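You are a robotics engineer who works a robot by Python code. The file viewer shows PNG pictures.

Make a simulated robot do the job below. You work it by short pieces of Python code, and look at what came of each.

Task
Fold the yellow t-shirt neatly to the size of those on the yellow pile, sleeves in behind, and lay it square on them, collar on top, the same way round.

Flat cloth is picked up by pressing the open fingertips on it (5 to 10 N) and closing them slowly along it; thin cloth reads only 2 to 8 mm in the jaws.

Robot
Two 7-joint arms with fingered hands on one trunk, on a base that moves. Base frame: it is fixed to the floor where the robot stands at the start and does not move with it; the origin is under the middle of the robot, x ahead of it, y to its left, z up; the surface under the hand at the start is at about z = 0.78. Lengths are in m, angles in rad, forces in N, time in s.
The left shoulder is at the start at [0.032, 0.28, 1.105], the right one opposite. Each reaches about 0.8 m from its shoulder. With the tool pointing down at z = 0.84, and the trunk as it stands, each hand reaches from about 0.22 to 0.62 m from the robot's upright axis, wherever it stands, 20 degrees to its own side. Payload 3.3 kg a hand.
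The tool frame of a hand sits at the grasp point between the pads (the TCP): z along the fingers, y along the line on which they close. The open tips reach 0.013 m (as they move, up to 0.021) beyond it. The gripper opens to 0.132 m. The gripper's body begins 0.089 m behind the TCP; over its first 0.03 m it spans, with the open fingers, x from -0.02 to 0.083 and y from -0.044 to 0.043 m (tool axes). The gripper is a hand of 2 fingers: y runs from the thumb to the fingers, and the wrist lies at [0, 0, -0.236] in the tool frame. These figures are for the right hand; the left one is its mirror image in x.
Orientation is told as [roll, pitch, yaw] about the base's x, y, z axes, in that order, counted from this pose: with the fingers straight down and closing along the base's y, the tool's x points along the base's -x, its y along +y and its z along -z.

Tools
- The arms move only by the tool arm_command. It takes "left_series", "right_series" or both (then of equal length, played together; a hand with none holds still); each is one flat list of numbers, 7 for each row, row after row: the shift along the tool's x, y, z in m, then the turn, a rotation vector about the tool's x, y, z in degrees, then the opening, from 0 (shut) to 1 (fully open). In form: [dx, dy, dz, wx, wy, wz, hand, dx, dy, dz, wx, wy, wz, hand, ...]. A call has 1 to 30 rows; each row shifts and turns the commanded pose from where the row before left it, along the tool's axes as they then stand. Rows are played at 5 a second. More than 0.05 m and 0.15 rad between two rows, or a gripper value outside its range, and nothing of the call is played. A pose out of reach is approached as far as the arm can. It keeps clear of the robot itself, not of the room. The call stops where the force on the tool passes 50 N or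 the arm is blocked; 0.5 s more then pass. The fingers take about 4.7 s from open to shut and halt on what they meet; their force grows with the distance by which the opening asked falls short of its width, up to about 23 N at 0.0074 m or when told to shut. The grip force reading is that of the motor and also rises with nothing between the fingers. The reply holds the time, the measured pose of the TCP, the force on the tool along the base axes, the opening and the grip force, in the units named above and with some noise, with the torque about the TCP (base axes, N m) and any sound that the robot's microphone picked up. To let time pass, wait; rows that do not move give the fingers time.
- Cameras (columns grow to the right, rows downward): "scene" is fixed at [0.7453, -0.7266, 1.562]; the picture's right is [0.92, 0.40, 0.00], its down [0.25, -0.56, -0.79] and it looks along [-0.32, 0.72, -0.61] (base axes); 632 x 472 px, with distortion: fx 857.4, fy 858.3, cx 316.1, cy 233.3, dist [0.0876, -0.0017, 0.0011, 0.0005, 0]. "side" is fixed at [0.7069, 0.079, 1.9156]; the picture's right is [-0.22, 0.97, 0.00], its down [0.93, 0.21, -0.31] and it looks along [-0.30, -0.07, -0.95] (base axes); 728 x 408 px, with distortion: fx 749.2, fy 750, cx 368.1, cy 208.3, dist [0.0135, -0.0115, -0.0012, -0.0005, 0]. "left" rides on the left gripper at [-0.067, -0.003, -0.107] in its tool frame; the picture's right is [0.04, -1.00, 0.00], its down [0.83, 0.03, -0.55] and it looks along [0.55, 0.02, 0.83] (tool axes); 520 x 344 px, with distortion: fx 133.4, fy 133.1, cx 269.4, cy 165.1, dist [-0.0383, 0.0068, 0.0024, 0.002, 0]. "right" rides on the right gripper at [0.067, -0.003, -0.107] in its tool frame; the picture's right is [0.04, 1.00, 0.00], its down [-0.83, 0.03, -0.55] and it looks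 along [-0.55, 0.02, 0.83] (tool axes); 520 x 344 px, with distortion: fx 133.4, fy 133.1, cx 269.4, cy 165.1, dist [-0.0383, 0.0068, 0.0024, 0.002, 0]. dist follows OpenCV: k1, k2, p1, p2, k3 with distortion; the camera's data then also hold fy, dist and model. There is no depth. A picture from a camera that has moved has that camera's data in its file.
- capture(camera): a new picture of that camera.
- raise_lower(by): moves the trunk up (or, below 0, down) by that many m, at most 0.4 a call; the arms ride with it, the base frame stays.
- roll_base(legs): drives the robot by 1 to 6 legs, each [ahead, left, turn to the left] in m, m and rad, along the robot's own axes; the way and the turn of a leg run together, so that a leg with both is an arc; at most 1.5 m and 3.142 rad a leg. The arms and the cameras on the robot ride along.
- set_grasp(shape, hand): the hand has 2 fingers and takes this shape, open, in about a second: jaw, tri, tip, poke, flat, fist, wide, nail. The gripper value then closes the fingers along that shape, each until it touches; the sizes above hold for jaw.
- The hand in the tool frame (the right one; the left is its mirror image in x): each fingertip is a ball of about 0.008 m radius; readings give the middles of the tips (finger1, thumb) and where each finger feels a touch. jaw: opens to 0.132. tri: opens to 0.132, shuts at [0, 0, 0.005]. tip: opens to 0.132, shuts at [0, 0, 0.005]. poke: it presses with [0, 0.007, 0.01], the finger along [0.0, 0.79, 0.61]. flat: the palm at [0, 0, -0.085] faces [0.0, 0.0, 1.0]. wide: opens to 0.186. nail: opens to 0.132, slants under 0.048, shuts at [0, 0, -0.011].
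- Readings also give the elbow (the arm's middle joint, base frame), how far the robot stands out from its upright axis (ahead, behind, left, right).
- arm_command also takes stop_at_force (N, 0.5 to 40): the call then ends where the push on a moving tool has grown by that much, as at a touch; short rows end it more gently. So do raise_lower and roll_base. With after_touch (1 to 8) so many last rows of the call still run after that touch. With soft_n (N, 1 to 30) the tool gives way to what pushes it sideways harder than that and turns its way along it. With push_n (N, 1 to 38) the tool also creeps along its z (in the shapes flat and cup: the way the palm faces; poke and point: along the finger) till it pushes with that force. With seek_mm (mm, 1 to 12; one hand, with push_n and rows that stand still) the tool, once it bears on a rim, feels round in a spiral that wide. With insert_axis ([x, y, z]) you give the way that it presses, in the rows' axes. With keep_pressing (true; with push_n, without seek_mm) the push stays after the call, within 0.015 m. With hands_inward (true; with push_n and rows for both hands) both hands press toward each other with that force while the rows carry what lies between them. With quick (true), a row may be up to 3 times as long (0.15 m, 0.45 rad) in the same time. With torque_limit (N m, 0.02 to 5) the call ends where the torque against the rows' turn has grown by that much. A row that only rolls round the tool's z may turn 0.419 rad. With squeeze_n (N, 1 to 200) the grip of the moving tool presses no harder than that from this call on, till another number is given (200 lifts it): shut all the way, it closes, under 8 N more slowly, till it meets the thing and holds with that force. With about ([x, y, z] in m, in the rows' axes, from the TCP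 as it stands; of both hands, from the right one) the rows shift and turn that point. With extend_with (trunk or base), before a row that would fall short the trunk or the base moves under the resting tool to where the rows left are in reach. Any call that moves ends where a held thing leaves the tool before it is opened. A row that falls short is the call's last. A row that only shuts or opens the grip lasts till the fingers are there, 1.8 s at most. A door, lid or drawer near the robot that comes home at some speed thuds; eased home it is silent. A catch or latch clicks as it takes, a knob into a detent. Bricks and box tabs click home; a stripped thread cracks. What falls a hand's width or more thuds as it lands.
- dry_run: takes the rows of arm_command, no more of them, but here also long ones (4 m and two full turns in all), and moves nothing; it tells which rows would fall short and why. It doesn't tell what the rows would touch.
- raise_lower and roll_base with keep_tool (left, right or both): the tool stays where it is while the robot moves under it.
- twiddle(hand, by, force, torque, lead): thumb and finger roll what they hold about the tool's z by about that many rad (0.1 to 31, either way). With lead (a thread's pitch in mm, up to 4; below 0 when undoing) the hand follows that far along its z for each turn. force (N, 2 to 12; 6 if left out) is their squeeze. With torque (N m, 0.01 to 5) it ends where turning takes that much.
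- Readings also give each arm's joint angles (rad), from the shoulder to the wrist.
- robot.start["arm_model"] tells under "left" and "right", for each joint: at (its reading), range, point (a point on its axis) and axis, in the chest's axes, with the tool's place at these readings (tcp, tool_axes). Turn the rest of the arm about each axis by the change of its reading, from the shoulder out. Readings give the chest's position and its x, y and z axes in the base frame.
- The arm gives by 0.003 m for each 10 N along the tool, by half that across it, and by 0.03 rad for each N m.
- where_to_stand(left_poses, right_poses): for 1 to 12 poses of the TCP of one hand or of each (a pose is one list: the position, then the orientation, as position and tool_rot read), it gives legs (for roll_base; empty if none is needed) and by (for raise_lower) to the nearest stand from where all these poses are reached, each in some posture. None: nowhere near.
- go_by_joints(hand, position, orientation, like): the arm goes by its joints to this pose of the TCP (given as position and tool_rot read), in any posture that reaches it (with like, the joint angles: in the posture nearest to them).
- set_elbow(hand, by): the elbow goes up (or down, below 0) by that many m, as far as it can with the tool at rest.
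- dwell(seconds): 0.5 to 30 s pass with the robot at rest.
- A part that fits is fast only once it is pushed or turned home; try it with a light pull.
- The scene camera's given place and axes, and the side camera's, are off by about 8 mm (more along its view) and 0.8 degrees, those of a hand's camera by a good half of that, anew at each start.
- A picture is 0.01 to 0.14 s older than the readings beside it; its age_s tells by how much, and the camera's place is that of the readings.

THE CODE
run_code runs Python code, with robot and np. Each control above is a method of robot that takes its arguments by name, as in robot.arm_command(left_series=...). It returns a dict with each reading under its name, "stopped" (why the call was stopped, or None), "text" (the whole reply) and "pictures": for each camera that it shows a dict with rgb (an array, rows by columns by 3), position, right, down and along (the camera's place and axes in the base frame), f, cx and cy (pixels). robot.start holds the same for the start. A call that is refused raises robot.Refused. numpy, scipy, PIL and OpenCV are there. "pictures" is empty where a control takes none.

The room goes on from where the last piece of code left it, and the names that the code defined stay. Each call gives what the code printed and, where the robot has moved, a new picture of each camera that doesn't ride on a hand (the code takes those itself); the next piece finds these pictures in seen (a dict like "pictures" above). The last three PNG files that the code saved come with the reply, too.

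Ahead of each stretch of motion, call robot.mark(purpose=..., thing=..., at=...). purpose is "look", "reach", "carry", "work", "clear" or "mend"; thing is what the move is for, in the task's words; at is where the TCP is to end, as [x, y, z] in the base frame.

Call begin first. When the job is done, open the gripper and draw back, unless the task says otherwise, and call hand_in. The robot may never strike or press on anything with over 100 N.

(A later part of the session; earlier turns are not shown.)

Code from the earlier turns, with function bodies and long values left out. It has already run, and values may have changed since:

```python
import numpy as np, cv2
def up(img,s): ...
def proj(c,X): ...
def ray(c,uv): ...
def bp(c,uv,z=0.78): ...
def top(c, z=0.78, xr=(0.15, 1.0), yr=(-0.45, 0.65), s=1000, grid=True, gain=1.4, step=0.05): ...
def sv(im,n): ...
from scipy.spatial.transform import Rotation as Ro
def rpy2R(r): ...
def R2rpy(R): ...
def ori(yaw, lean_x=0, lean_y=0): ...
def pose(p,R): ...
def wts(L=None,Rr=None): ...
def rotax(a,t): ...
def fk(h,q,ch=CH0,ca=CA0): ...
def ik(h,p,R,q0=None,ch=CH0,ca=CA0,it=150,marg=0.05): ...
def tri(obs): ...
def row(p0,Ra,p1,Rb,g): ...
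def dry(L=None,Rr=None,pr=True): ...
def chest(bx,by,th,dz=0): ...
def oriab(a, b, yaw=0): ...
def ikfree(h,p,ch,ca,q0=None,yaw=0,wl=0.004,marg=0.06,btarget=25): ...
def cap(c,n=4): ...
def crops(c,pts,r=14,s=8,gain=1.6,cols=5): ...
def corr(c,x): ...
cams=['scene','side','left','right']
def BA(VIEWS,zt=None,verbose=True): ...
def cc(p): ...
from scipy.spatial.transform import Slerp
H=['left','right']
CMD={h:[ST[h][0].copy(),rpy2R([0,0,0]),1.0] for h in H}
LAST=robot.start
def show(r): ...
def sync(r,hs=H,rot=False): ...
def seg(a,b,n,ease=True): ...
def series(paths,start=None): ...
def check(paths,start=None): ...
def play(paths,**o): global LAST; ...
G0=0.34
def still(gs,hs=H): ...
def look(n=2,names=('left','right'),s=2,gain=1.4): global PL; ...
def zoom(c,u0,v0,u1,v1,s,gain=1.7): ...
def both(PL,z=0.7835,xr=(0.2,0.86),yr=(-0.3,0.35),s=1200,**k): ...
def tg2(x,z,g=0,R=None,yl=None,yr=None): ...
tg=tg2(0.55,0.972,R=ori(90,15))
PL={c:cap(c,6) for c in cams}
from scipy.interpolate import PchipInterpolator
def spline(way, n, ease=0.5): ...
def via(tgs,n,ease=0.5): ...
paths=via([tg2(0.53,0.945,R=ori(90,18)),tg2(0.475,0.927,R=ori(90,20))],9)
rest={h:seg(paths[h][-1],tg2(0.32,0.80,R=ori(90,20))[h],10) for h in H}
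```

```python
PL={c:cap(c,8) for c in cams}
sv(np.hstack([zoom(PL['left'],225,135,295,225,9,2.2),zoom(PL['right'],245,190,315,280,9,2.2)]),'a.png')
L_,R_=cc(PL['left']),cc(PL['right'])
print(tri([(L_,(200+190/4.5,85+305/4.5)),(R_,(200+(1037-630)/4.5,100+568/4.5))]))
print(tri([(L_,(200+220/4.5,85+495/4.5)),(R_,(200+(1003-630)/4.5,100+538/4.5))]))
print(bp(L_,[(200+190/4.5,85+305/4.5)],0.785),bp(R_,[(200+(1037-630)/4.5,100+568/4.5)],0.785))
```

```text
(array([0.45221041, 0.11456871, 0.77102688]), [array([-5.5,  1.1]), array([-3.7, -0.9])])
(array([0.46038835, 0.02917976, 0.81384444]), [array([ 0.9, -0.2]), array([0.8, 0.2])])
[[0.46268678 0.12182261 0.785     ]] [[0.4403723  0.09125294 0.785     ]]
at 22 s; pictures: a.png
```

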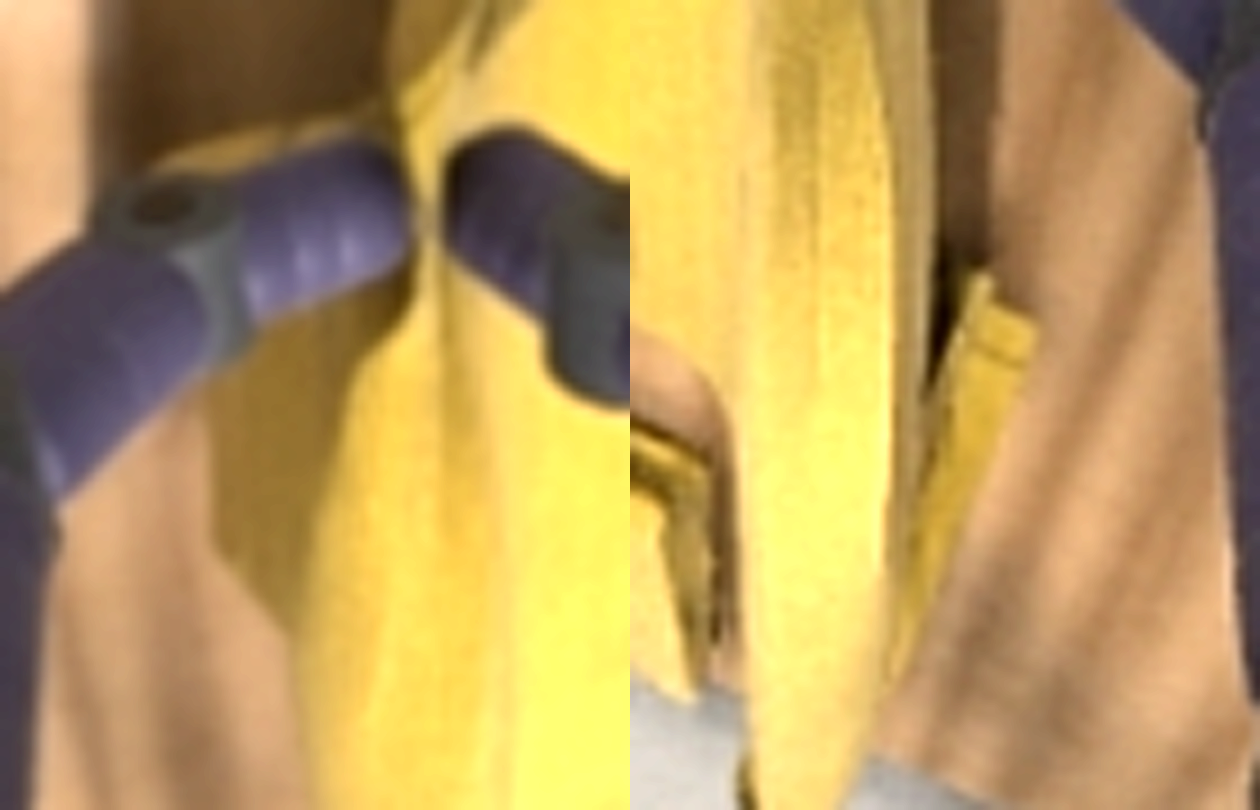

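```python
print('hem far corner',bp(cc(PL['side']),[(186,356)],0.784))
def simswing(pts,w=10.5,zeta=0.15,filt='2',L=0.165,th0=-0.27,pr=False):
    dt=0.002; T=0.2*len(pts)+0.6; ts=np.arange(0,T,dt); tk=0.2*np.arange(len(pts)); pts=np.array(pts)
    aim=np.stack([np.interp(ts,tk,pts[:,i]) for i in (0,1)],1)
    p=pts[0].copy(); v=np.zeros(2); q=pts[0].copy(); th=0;om=0; clear=False; peak=pts[0].copy()
    for t,a_ in zip(ts,aim):
        if filt=='2': acc=64*(a_-p)-16*v
        elif filt=='f': acc=256*(a_-p)-32*v
        else: acc=(a_-p)/(0.17*0.03)-v*(0.2/(0.17*0.03))
        v+=acc*dt;p+=v*dt; peak=np.maximum(peak,p)
        tipz=p[1]-L*np.cos(th+th0)
        if tipz>0.787: clear=True
        if clear:
            om+=(-w*w*np.sin(th)-2*zeta*w*om-1.5/L*(acc[0]*np.cos(th)+acc[1]*np.sin(th)))*dt; th+=om*dt
            if tipz<0.783: return 'ang %4.0f tipx %.3f grip %.3f %.3f peak %.3f %.3f'%(np.degrees(th+th0),p[0]+L*np.sin(th+th0),p[0],p[1],*peak)
cands={'A':[(0.474,0.926),(0.50,0.975),(0.58,0.985),(0.46,0.925),(0.38,0.86),(0.35,0.835)],
'B':[(0.474,0.926),(0.49,0.97),(0.54,0.975),(0.60,0.975),(0.47,0.91),(0.38,0.85),(0.35,0.835)],
'C':[(0.474,0.926),(0.49,0.97),(0.51,0.975),(0.60,0.975),(0.47,0.905),(0.37,0.85),(0.35,0.835)],
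'D':[(0.474,0.926),(0.52,0.96),(0.58,0.965),(0.58,0.965),(0.58,0.965),(0.58,0.965),(0.45,0.90),(0.37,0.85),(0.35,0.835)],
'E':[(0.474,0.926),(0.52,0.965),(0.60,0.97),(0.47,0.90),(0.37,0.85),(0.35,0.835)]}
for k,c in cands.items():
    print(k)
    for f in '21f':
        print('  ',f,' | '.join(str(simswing(c,w=w,filt=f)) for w in (9.5,13)))
```

```text
hem far corner [[ 0.6312534 -0.221286   0.784    ]]
A
   2 ang    5 tipx 0.515 grip 0.501 0.947 peak 0.531 0.969 | ang   -3 tipx 0.493 grip 0.501 0.948 peak 0.531 0.969
   1 ang    9 tipx 0.525 grip 0.498 0.946 peak 0.536 0.971 | ang    1 tipx 0.503 grip 0.501 0.948 peak 0.536 0.971
   f ang   19 tipx 0.542 grip 0.488 0.939 peak 0.551 0.979 | ang    8 tipx 0.524 grip 0.501 0.946 peak 0.551 0.979
B
   2 ang    6 tipx 0.549 grip 0.530 0.947 peak 0.555 0.970 | ang   -2 tipx 0.525 grip 0.531 0.947 peak 0.555 0.970
   1 ang   10 tipx 0.558 grip 0.529 0.945 peak 0.560 0.971 | ang    1 tipx 0.534 grip 0.533 0.948 peak 0.560 0.971
   f ang   20 tipx 0.580 grip 0.524 0.938 peak 0.576 0.975 | ang    6 tipx 0.556 grip 0.539 0.947 peak 0.576 0.975
C
   2 ang    3 tipx 0.538 grip 0.529 0.948 peak 0.546 0.970 | ang   -0 tipx 0.529 grip 0.529 0.948 peak 0.546 0.970
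   1 ang    6 tipx 0.548 grip 0.531 0.947 peak 0.552 0.971 | ang    3 tipx 0.541 grip 0.531 0.947 peak 0.552 0.971
   f ang   10 tipx 0.568 grip 0.539 0.946 peak 0.568 0.975 | ang   10 tipx 0.568 grip 0.539 0.946 peak 0.568 0.975
D
   2 ang   -5 tipx 0.528 grip 0.544 0.947 peak 0.578 0.965 | ang   -6 tipx 0.526 grip 0.544 0.947 peak 0.578 0.965
   1 ang   -5 tipx 0.531 grip 0.544 0.947 peak 0.578 0.965 | ang   -4 tipx 0.532 grip 0.544 0.947 peak 0.578 0.965
   f ang   -5 tipx 0.531 grip 0.545 0.947 peak 0.580 0.965 | ang   -1 tipx 0.541 grip 0.545 0.948 peak 0.580 0.965
E
   2 ang   -3 tipx 0.532 grip 0.540 0.948 peak 0.547 0.958 | ang   -4 tipx 0.529 grip 0.540 0.947 peak 0.547 0.958
   1 ang   -1 tipx 0.540 grip 0.543 0.948 peak 0.553 0.960 | ang   -1 tipx 0.539 grip 0.543 0.948 peak 0.553 0.960
   f ang    4 tipx 0.564 grip 0.552 0.948 peak 0.570 0.966 | ang    5 tipx 0.566 grip 0.551 0.947 peak 0.570 0.966
at 22 s; pictures: none, as the robot has not moved
```

```python
def simv(PTS,w,filt,zeta=0.15,L=0.165,th0=-0.27):
    # vectorised over candidates
    N,K,_=PTS.shape; dt=0.004
    p=PTS[:,0].copy(); v=np.zeros((N,2)); th=np.zeros(N); om=np.zeros(N); clear=np.zeros(N,bool); done=np.zeros(N,bool); peak=p.copy()
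    ang=np.full(N,-1.);tx=np.zeros(N)
    for t in np.arange(0,0.2*K+0.3,dt):
        i=min(int(t/0.2),K-2); f=min(1,t/0.2-i); a_=PTS[:,i]*(1-f)+PTS[:,i+1]*f
        acc={'2':64*(a_-p)-16*v,'f':256*(a_-p)-32*v,'1':(a_-p)/0.0051-v*39.2}[filt]
        v+=acc*dt;p+=v*dt; peak=np.maximum(peak,p)
        tipz=p[:,1]-L*np.cos(th+th0); clear|=tipz>0.789
        om+=clear*(-w*w*np.sin(th)-2*zeta*w*om-1.5/L*(acc[:,0]*np.cos(th)+acc[:,1]*np.sin(th)))*dt; th+=om*dt
        hit=clear&~done&(tipz<0.783); ang[hit]=(th+th0)[hit]; tx[hit]=(p[:,0]+L*np.sin(th+th0))[hit]; done|=hit
    return ang,tx,peak
rng=np.random.default_rng(0)
mu=np.array([(0.474,0.926),(0.48,0.96),(0.52,0.975),(0.59,0.98),(0.46,0.93),(0.39,0.86),(0.365,0.84)]); sd=np.full(mu.shape,0.02); sd[0]=0; sd[-1]=0
for it in range(14):
    C=mu+sd*rng.standard_normal((600,)+mu.shape); A=[];pen=np.zeros(600)
    for w in (9,11,13.5):
        for f in '21f':
            a,tx,pk=simv(C,w,f); A.append(a); pen+=np.maximum(0,0.515-tx)*3+np.maximum(0,pk[:,0]-0.568)*8+np.maximum(0,pk[:,1]-0.982)*8
    pen+=np.maximum(0,np.linalg.norm(np.diff(C,axis=1),axis=2)-0.14).sum(1)*30+np.maximum(0,0.365-C[:,:,0]).sum(1)*20+np.maximum(0,0.84-C[:,:,1]).sum(1)*20+np.maximum(0,C[:,:,0]-0.6).sum(1)*20+np.maximum(0,C[:,:,1]-0.995).sum(1)*20
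    A=np.array(A); sc=0.5*A.min(0)+0.5*A.mean(0)-pen; e=C[np.argsort(-sc)[:50]]; mu=e.mean(0); sd=e.std(0)*1.1
print(mu.round(3).tolist())
for f in '21f': print('  ',f,' | '.join(str(simswing(mu,w=w,filt=f)) for w in (9,11,13.5)))
SW=mu
paths={h:[tg2(x,z,R=ori(90,20))[h] for x,z in SW[1:]] for h in H}
check(paths)
```

```text
[[0.474, 0.926], [0.368, 0.966], [0.461, 0.972], [0.599, 0.963], [0.467, 0.92], [0.371, 0.846], [0.365, 0.84]]
   2 ang   23 tipx 0.562 grip 0.498 0.935 peak 0.522 0.965 | ang   13 tipx 0.547 grip 0.509 0.944 peak 0.522 0.965 | ang    3 tipx 0.523 grip 0.515 0.948 peak 0.522 0.965
   1 ang   31 tipx 0.566 grip 0.481 0.924 peak 0.530 0.965 | ang   18 tipx 0.557 grip 0.505 0.939 peak 0.530 0.965 | ang    6 tipx 0.535 grip 0.517 0.947 peak 0.530 0.965
   f ang   43 tipx 0.562 grip 0.450 0.902 peak 0.555 0.969 | ang   27 tipx 0.573 grip 0.497 0.929 peak 0.555 0.969 | ang   13 tipx 0.567 grip 0.530 0.944 peak 0.555 0.969
left_series 6 max step 0.1389 0.0
right_series 6 max step 0.1389 0.0
every row is in reach
at 22 s; pictures: scene, side
```

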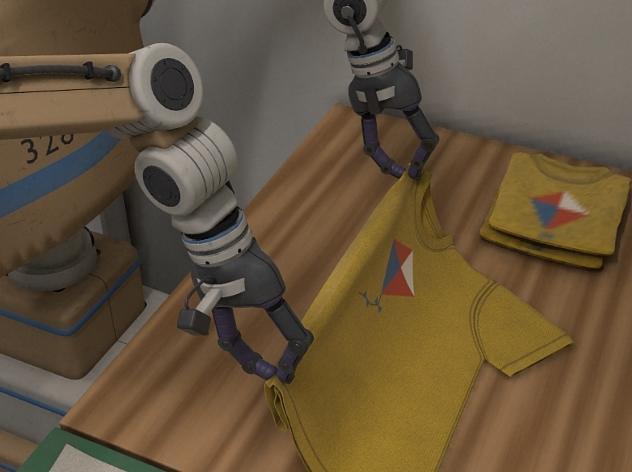

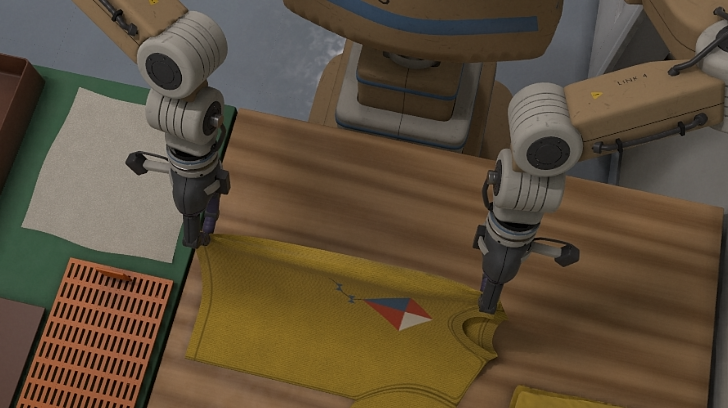

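```python
SW=[(0.474,0.926),(0.474,0.968),(0.515,0.976),(0.60,0.974),(0.46,0.932),(0.385,0.862),(0.372,0.85)]
for f in '21f': print('  ',f,' | '.join(str(simswing(SW,w=w,filt=f)) for w in (9,11,13.5)))
paths={h:[tg2(x,z,R=ori(90,20))[h] for x,z in SW[1:]] for h in H}
if check(paths):
    robot.mark(purpose='work',thing='yellow t-shirt: swing the near sleeve under and lay the fold down',at=[0.372,0.181,0.85])
    r=play(paths,quick=True)
    look(4);
    sv(both(PL),'b.png')
```

```text
2 ang   13 tipx 0.538 grip 0.501 0.944 peak 0.545 0.970 | ang    5 tipx 0.521 grip 0.507 0.947 peak 0.545 0.970 | ang   -5 tipx 0.493 grip 0.508 0.947 peak 0.545 0.970
   1 ang   17 tipx 0.542 grip 0.493 0.940 peak 0.551 0.971 | ang    8 tipx 0.527 grip 0.503 0.946 peak 0.551 0.971 | ang   -2 tipx 0.502 grip 0.507 0.948 peak 0.551 0.971
   f ang   27 tipx 0.547 grip 0.471 0.929 peak 0.568 0.974 | ang   17 tipx 0.542 grip 0.494 0.941 peak 0.568 0.974 | ang    6 tipx 0.526 grip 0.508 0.947 peak 0.568 0.974
left_series 6 max step 0.1462 0.0
right_series 6 max step 0.1462 0.0
every row is in reach
stopped None clock 24.1
left [0.3712 0.1811 0.8494] [-0.344 -0.002  1.576] F [0.1, -0.7, -0.1] gap 0.009 grip 23.0 tips [[0.0003, 0.0063, 0.0031], [0.0006, -0.0098, 0.0031]]
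    q [2.133, 0.353, -2.007, 2.307, -1.19, -0.14, 0.328] elbow [0.285, 0.357, 1.23] cmd err [-0.8  0.1 -0.6]
right [ 0.3716 -0.2068  0.8504] [-0.346  0.002  1.572] F [-0.4, 0.6, -0.1] gap 0.0097 grip 23.3 tips [[0.0001, 0.007, 0.003], [-0.0005, -0.0103, 0.0029]]
    q [2.161, 0.447, -2.054, 2.347, -1.164, -0.155, 0.255] elbow [0.274, -0.384, 1.232] cmd err [-0.4 -0.8  0.4]
[-0.0008, -0.0019, -0.002] [0.0164, -0.0, 1.1045] [0.41, 0.28, 0.43, 0.45]
at 24 s; pictures: scene, side, a.png, b.png
```

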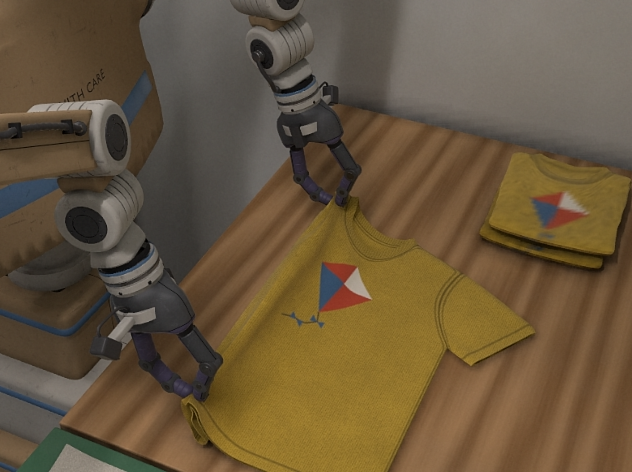

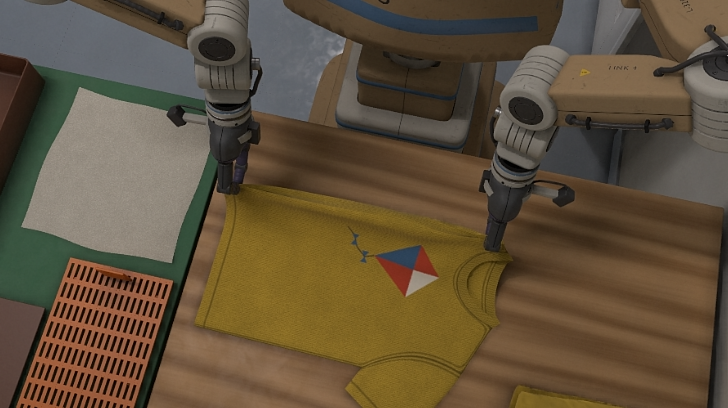

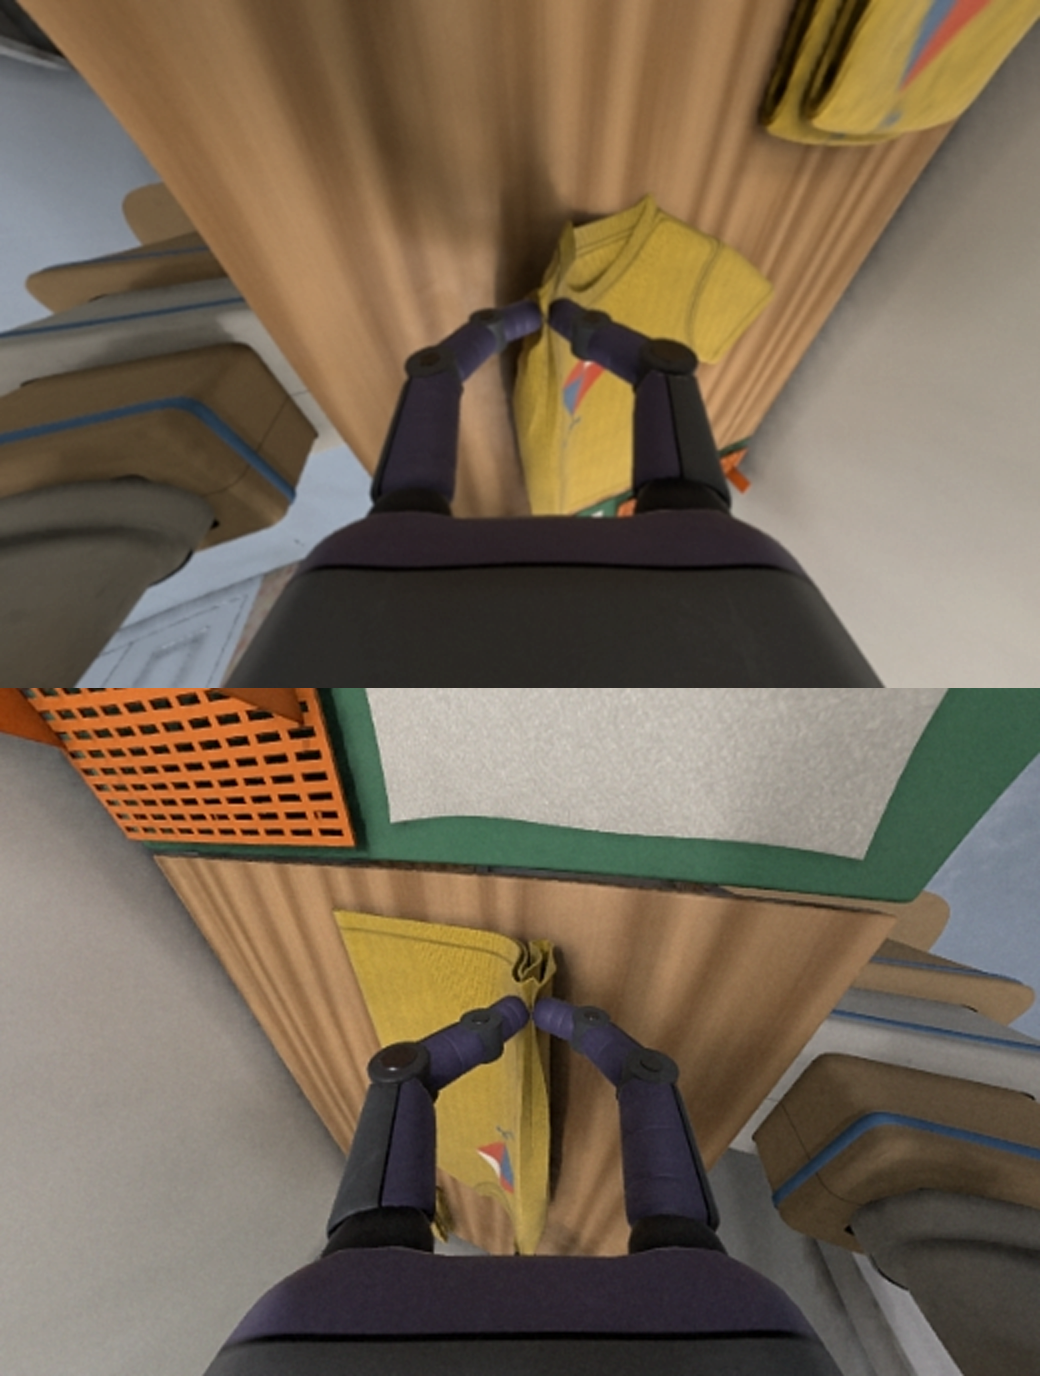

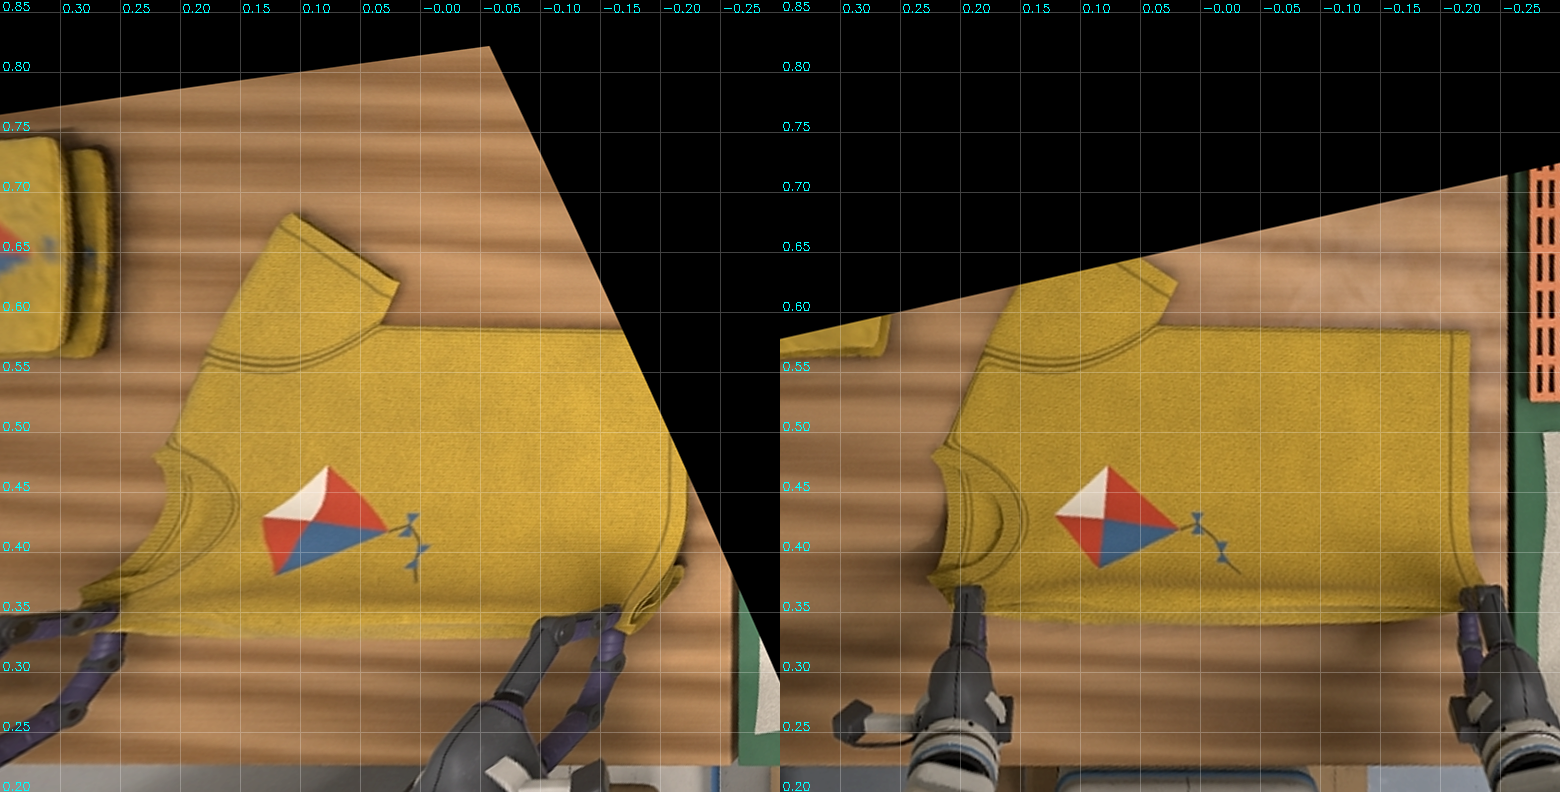

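```python
PL={c:cap(c,8) for c in cams}
sv(np.hstack([zoom(PL['scene'],160,370,260,472,7,2.0),zoom(PL['right'],230,105,310,207,7,2.2)]),'a.png')
sv(np.hstack([zoom(PL['scene'],290,170,440,290,5,2.0),zoom(PL['left'],230,85,360,205,5,2.2)]),'b.png')
print(tri([(cc(PL['scene']),(203,446)),(cc(PL['right']),(272,126))]))
```

```text
(array([ 0.38825851, -0.22272344,  0.78413942]), [array([-0.7,  0.7]), array([-0.4,  0.7])])
at 24 s; pictures: a.png, b.png
```

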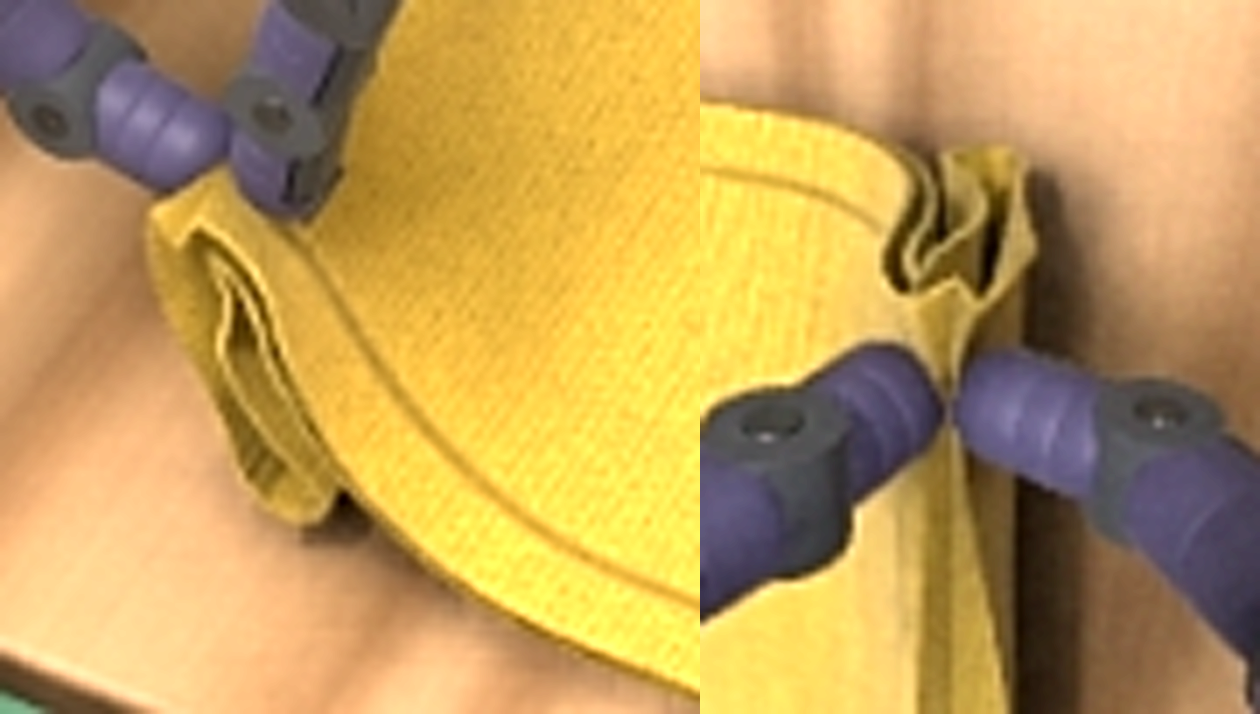

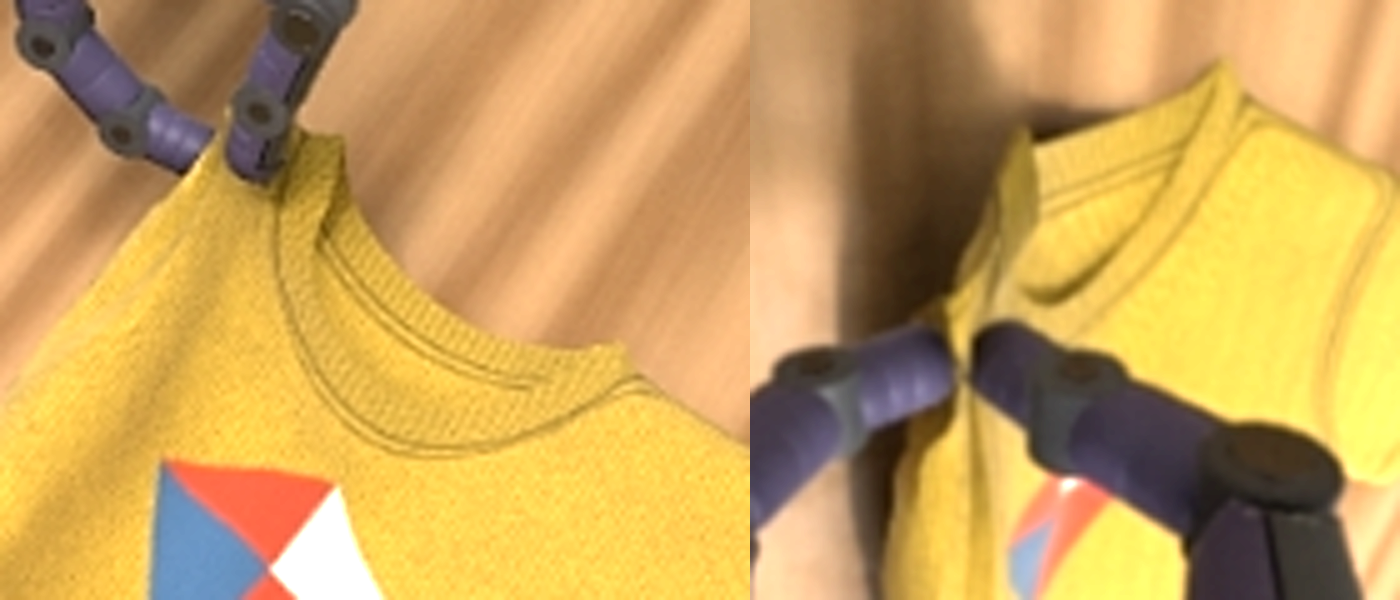

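```python
Rl=ori(90,20)
paths=via([tg2(0.343,0.832,R=Rl),tg2(0.316,0.802,R=Rl,yl=0.180,yr=-0.205)],7)
if check(paths):
    r=play(paths)
    look(4); sv(both(PL),'b.png')
    sv(np.hstack([zoom(PL['scene'],130,370,230,472,7,2.0),zoom(PL['right'],220,115,310,217,7,2.2)]),'c.png')
```

```text
left_series 7 max step 0.0129 0.0
right_series 7 max step 0.0129 0.0
every row is in reach
stopped None clock 26.2
left [0.3154 0.1801 0.8016] [-0.344 -0.004  1.574] F [0.2, -0.4, 0.4] gap 0.009 grip 23.1 tips [[0.0003, 0.0063, 0.0031], [0.0006, -0.0098, 0.0031]]
    q [2.009, 0.206, -2.072, 2.489, -1.232, -0.363, 0.644] elbow [0.307, 0.315, 1.2] cmd err [-0.6  0.1 -0.4]
right [ 0.3165 -0.2055  0.8029] [-0.344 -0.002  1.573] F [0.0, 0.7, 0.0] gap 0.0097 grip 23.3 tips [[0.0001, 0.007, 0.003], [-0.0005, -0.0103, 0.0029]]
    q [2.276, 0.106, -2.459, 2.52, -0.757, -0.431, 0.513] elbow [0.278, -0.294, 1.263] cmd err [ 0.5 -0.5  0.9]
[-0.0008, -0.0019, -0.002] [0.0162, -0.0003, 1.1051] [0.38, 0.28, 0.39, 0.37]
at 29 s; pictures: scene, side, a.png, b.png, c.png
```

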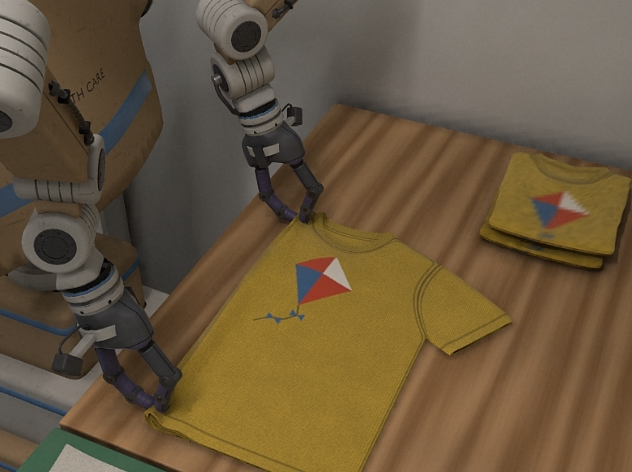

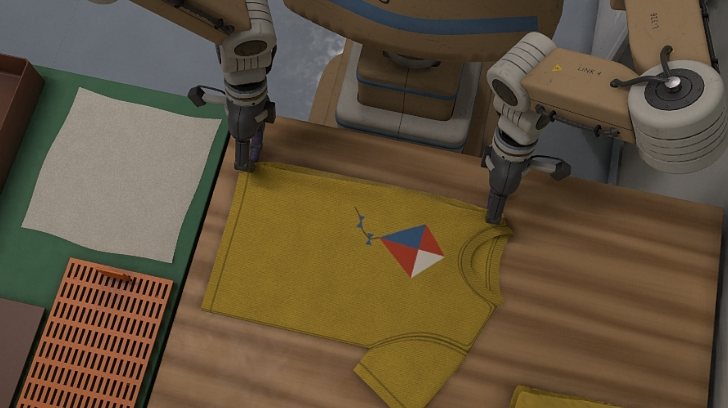

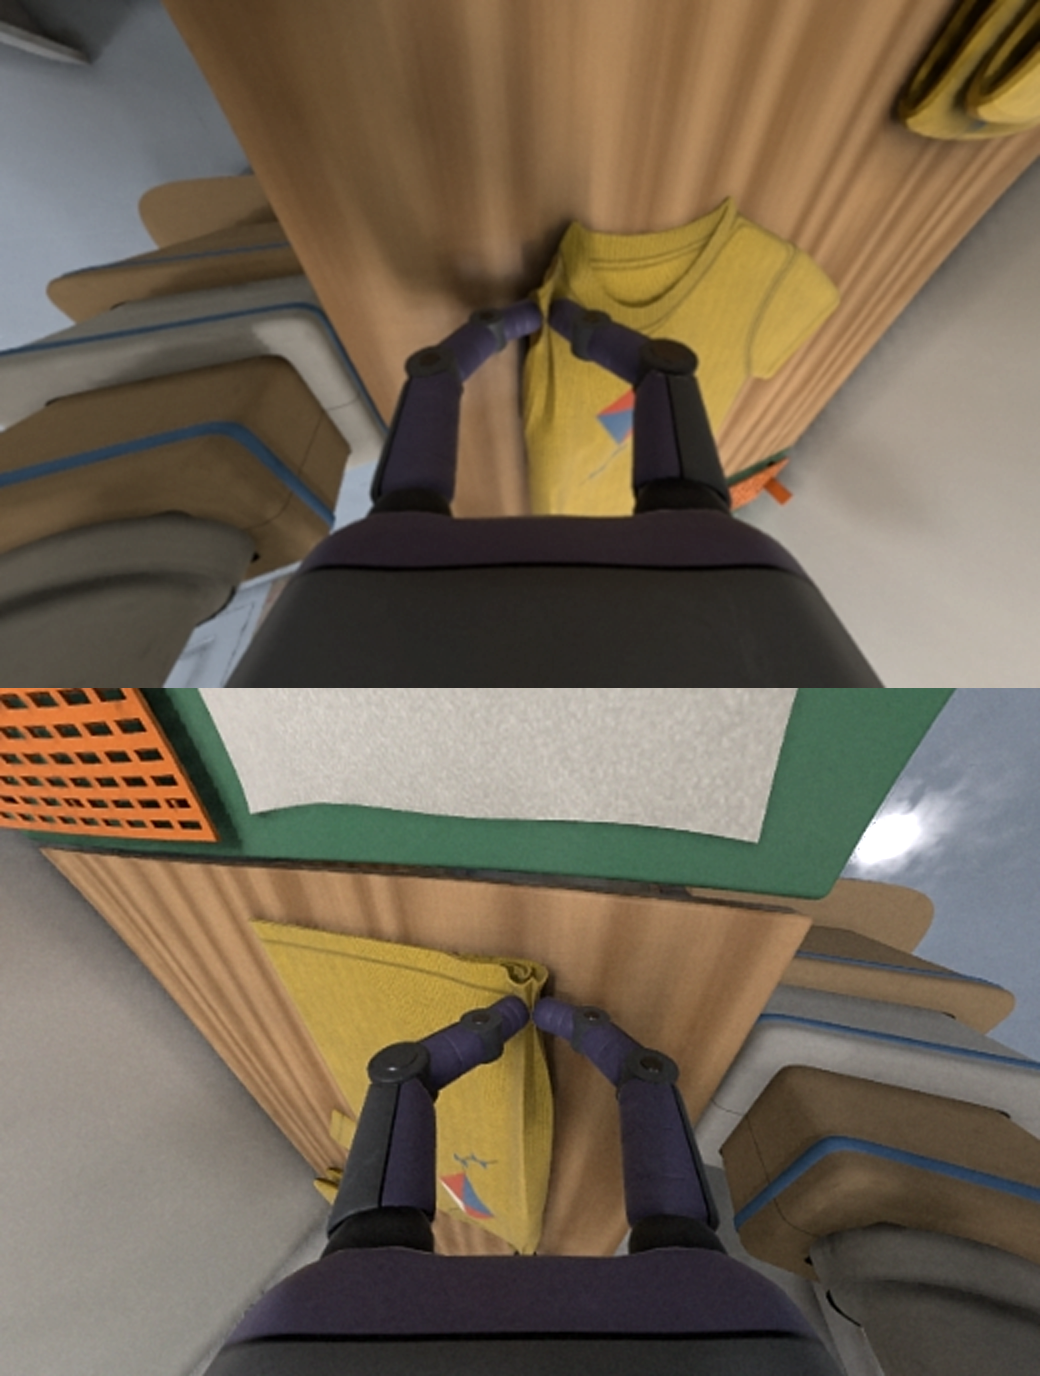

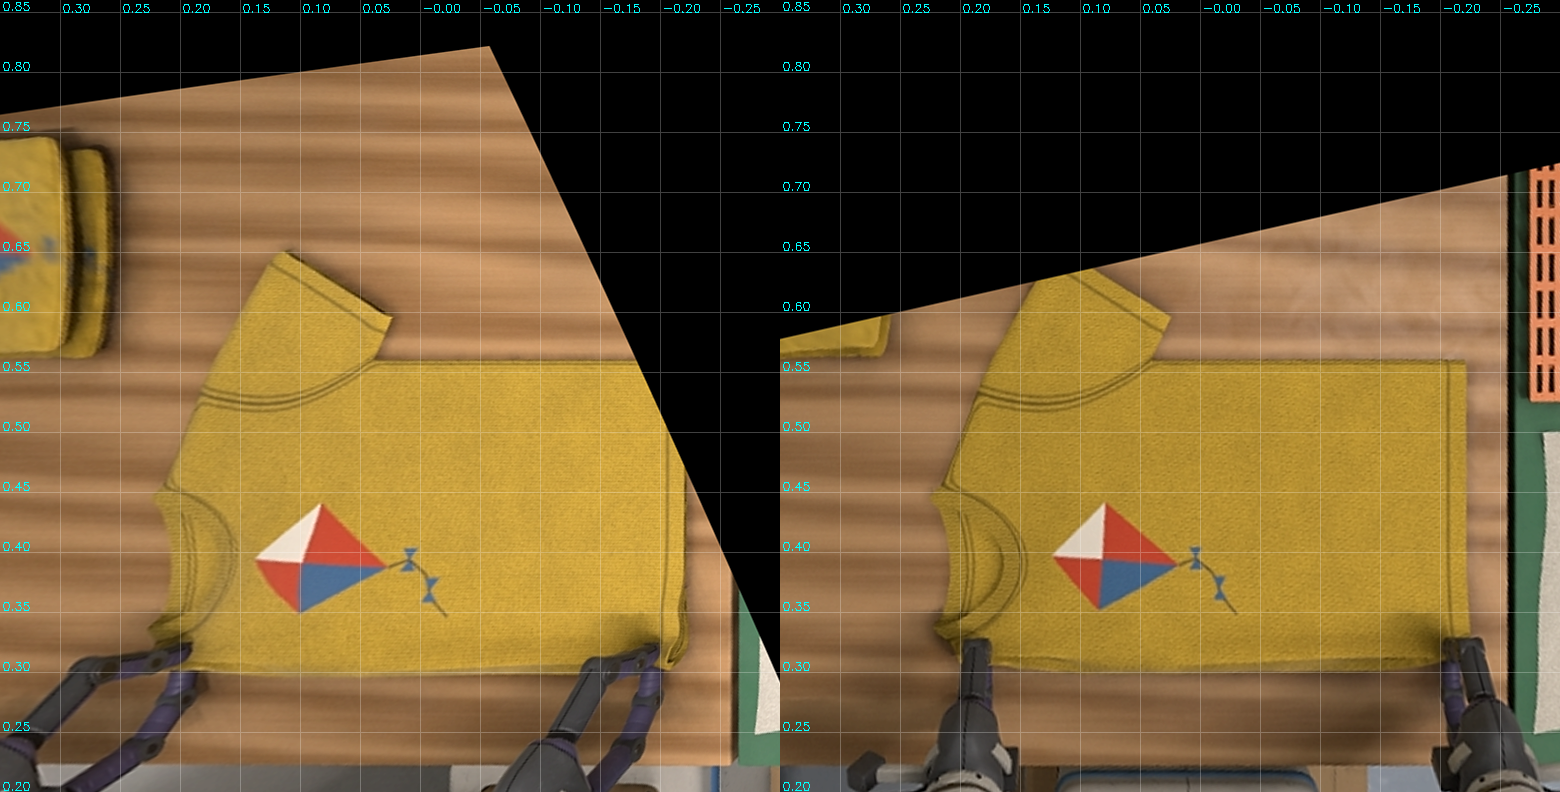

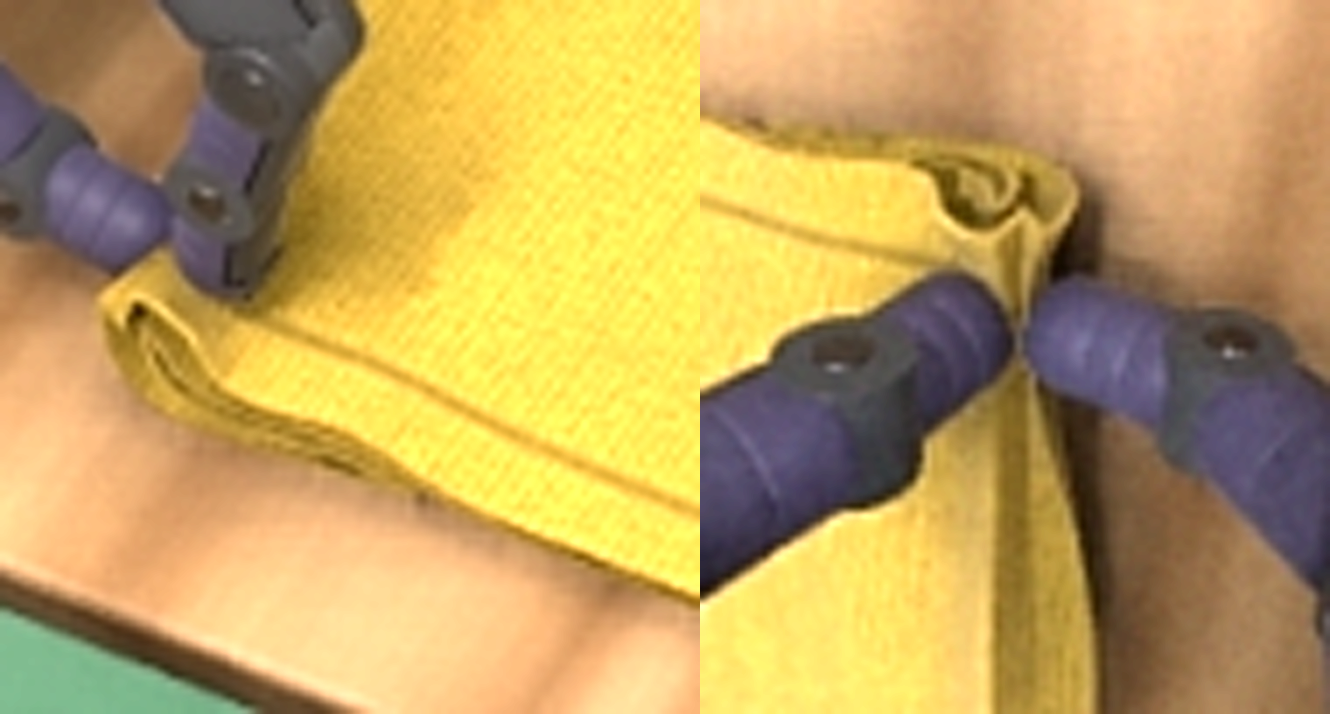

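```python
YL,YR=0.179,-0.201
robot.mark(purpose='clear',thing='yellow t-shirt: let go of the near fold',at=[0.316,0.18,0.83])
p1={h:[[CMD[h][0]+[0,0,dz],CMD[h][1],g] for dz,g in ((0,0.05),(0,0.1),(0,0.15),(0.002,0.2),(0.007,0.24),(0.016,0.28))] for h in H}
r=play(p1)
robot.mark(purpose='reach',thing='yellow t-shirt, far fold line at shoulder and hem',at=[0.4815,0.179,0.80])
paths=via([tg2(0.35,0.842,g=0.32,R=ori(90,14)),tg2(0.44,0.842,g=G0,R=ori(90,4)),tg2(0.4815,0.822,g=G0)],10)
if check(paths):
    r=play(paths)
    look(4); sv(both(PL),'b.png')
    kw=dict(xr=(0.25,0.68),yr=(-0.27,0.27),s=1400)
    sv(np.hstack([top(cc(PL['left']),0.7835,**kw),top(cc(PL['right']),0.7835,**kw)]),'c.png')
```

```text
stopped None clock 31.4
left [0.3154 0.1804 0.8177] [-0.344 -0.002  1.574] F [-0.1, 0.0, -0.2] gap 0.0371 grip 0.2 tips [[-0.0005, 0.0261, 0.0055], [0.0002, -0.0267, 0.0044]]
    q [2.061, 0.222, -2.037, 2.512, -1.232, -0.302, 0.649] elbow [0.3, 0.32, 1.215] cmd err [-0.6  0.4 -0.3]
right [ 0.3179 -0.2046  0.8093] [-0.344 -0.002  1.573] F [-0.5, 0.0, -0.2] gap 0.0349 grip 0.0 tips [[-0.0001, 0.0257, 0.0064], [0.0004, -0.0276, 0.0046]]
    q [2.37, 0.024, -2.56, 2.519, -0.593, -0.412, 0.489] elbow [0.263, -0.272, 1.285] cmd err [ 1.9  0.4 -8.7]
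[-0.0008, -0.0019, -0.002] [0.016, 0.0001, 1.1055] [0.38, 0.28, 0.4, 0.34]
clock: 31.4
left_position: [0.3154, 0.1804, 0.8177]
left_tool_rot: [-0.344, -0.002, 1.574]
left_force: [-0.1, 0.0, -0.2]
left_ft_torque: [0.0, -0.04, 0.0]
left_finger_gap: 0.0371
left_grip_force: 0.2
left_shape: jaw
left_fingertips: [[-0.0005, 0.0261, 0.0055], [0.0002, -0.0267, 0.0044]]
left_joint angles: [2.061, 0.222, -2.037, 2.512, -1.232, -0.302, 0.649]
left_elbow: [0.3, 0.32, 1.215]
right_position: [0.3179, -0.2046, 0.8093]
right_tool_rot: [-0.344, -0.002, 1.573]
right_force: [-0.5, 0.0, -0.2]
right_ft_torque: [0.0, -0.08, 0.0]
right_finger_gap: 0.0349
right_grip_force: 0.0
right_shape: jaw
right_fingertips: [[-0.0001, 0.0257, 0.0064], [0.0004, -0.0276, 0.0046]]
right_joint angles: [2.37, 0.024, -2.56, 2.519, -0.593, -0.412, 0.489]
right_elbow: [0.263, -0.272, 1.285]
right hand out of reach, approached as far as the arm can: row 6 (row 6: joint 3, 4 at its end (1 is at the shoulder); short by 0.01 m and 0.0 rad)
left joints allow a turn about the tool's z of: [3.491, -2.269]
right joints allow a turn about the tool's z of: [2.443, -3.491]
trunk travel left (down, up): [-0.387, 0.374]
robot x, y, heading: [-0.0008, -0.0019, -0.002]
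stands out: [0.38, 0.28, 0.4, 0.34]
chest position: [0.016, 0.0001, 1.1055]
chest axes: [[0.9981, 0.0, -0.0611], [0.0, 1.0, -0.0001], [0.0611, 0.0001, 0.9981]]
left_series 10 max step 0.0229 0.045
right_series 10 max step 0.0229 0.045
every row is in reach
stopped None clock 34.1
left [0.4816 0.1786 0.8221] [ 0.003 -0.002  1.573] F [0.0, 0.0, -0.1] gap 0.0446 grip 0.0 tips [[-0.0004, 0.0302, 0.0055], [-0.0003, -0.031, 0.004]]
    q [1.96, 0.143, -2.166, 1.258, -1.145, 0.471, -0.45] elbow [0.313, 0.299, 1.185] cmd err [ 0.1 -0.4  0.1]
right [ 0.4832 -0.2005  0.8121] [ 0.007 -0.002  1.569] F [-0.3, 0.1, 0.0] gap 0.0425 grip 0.1 tips [[-0.0002, 0.0298, 0.0056], [0.0, -0.0315, 0.0052]]
    q [1.979, 0.178, -2.265, 1.297, -1.045, 0.499, -0.438] elbow [0.311, -0.31, 1.188] cmd err [ 1.7  0.5 -9.9]
[-0.0008, -0.0019, -0.002] [0.0175, -0.0002, 1.1051] [0.55, 0.28, 0.37, 0.38]
at 34 s; pictures: scene, side, a.png, b.png, c.png
```

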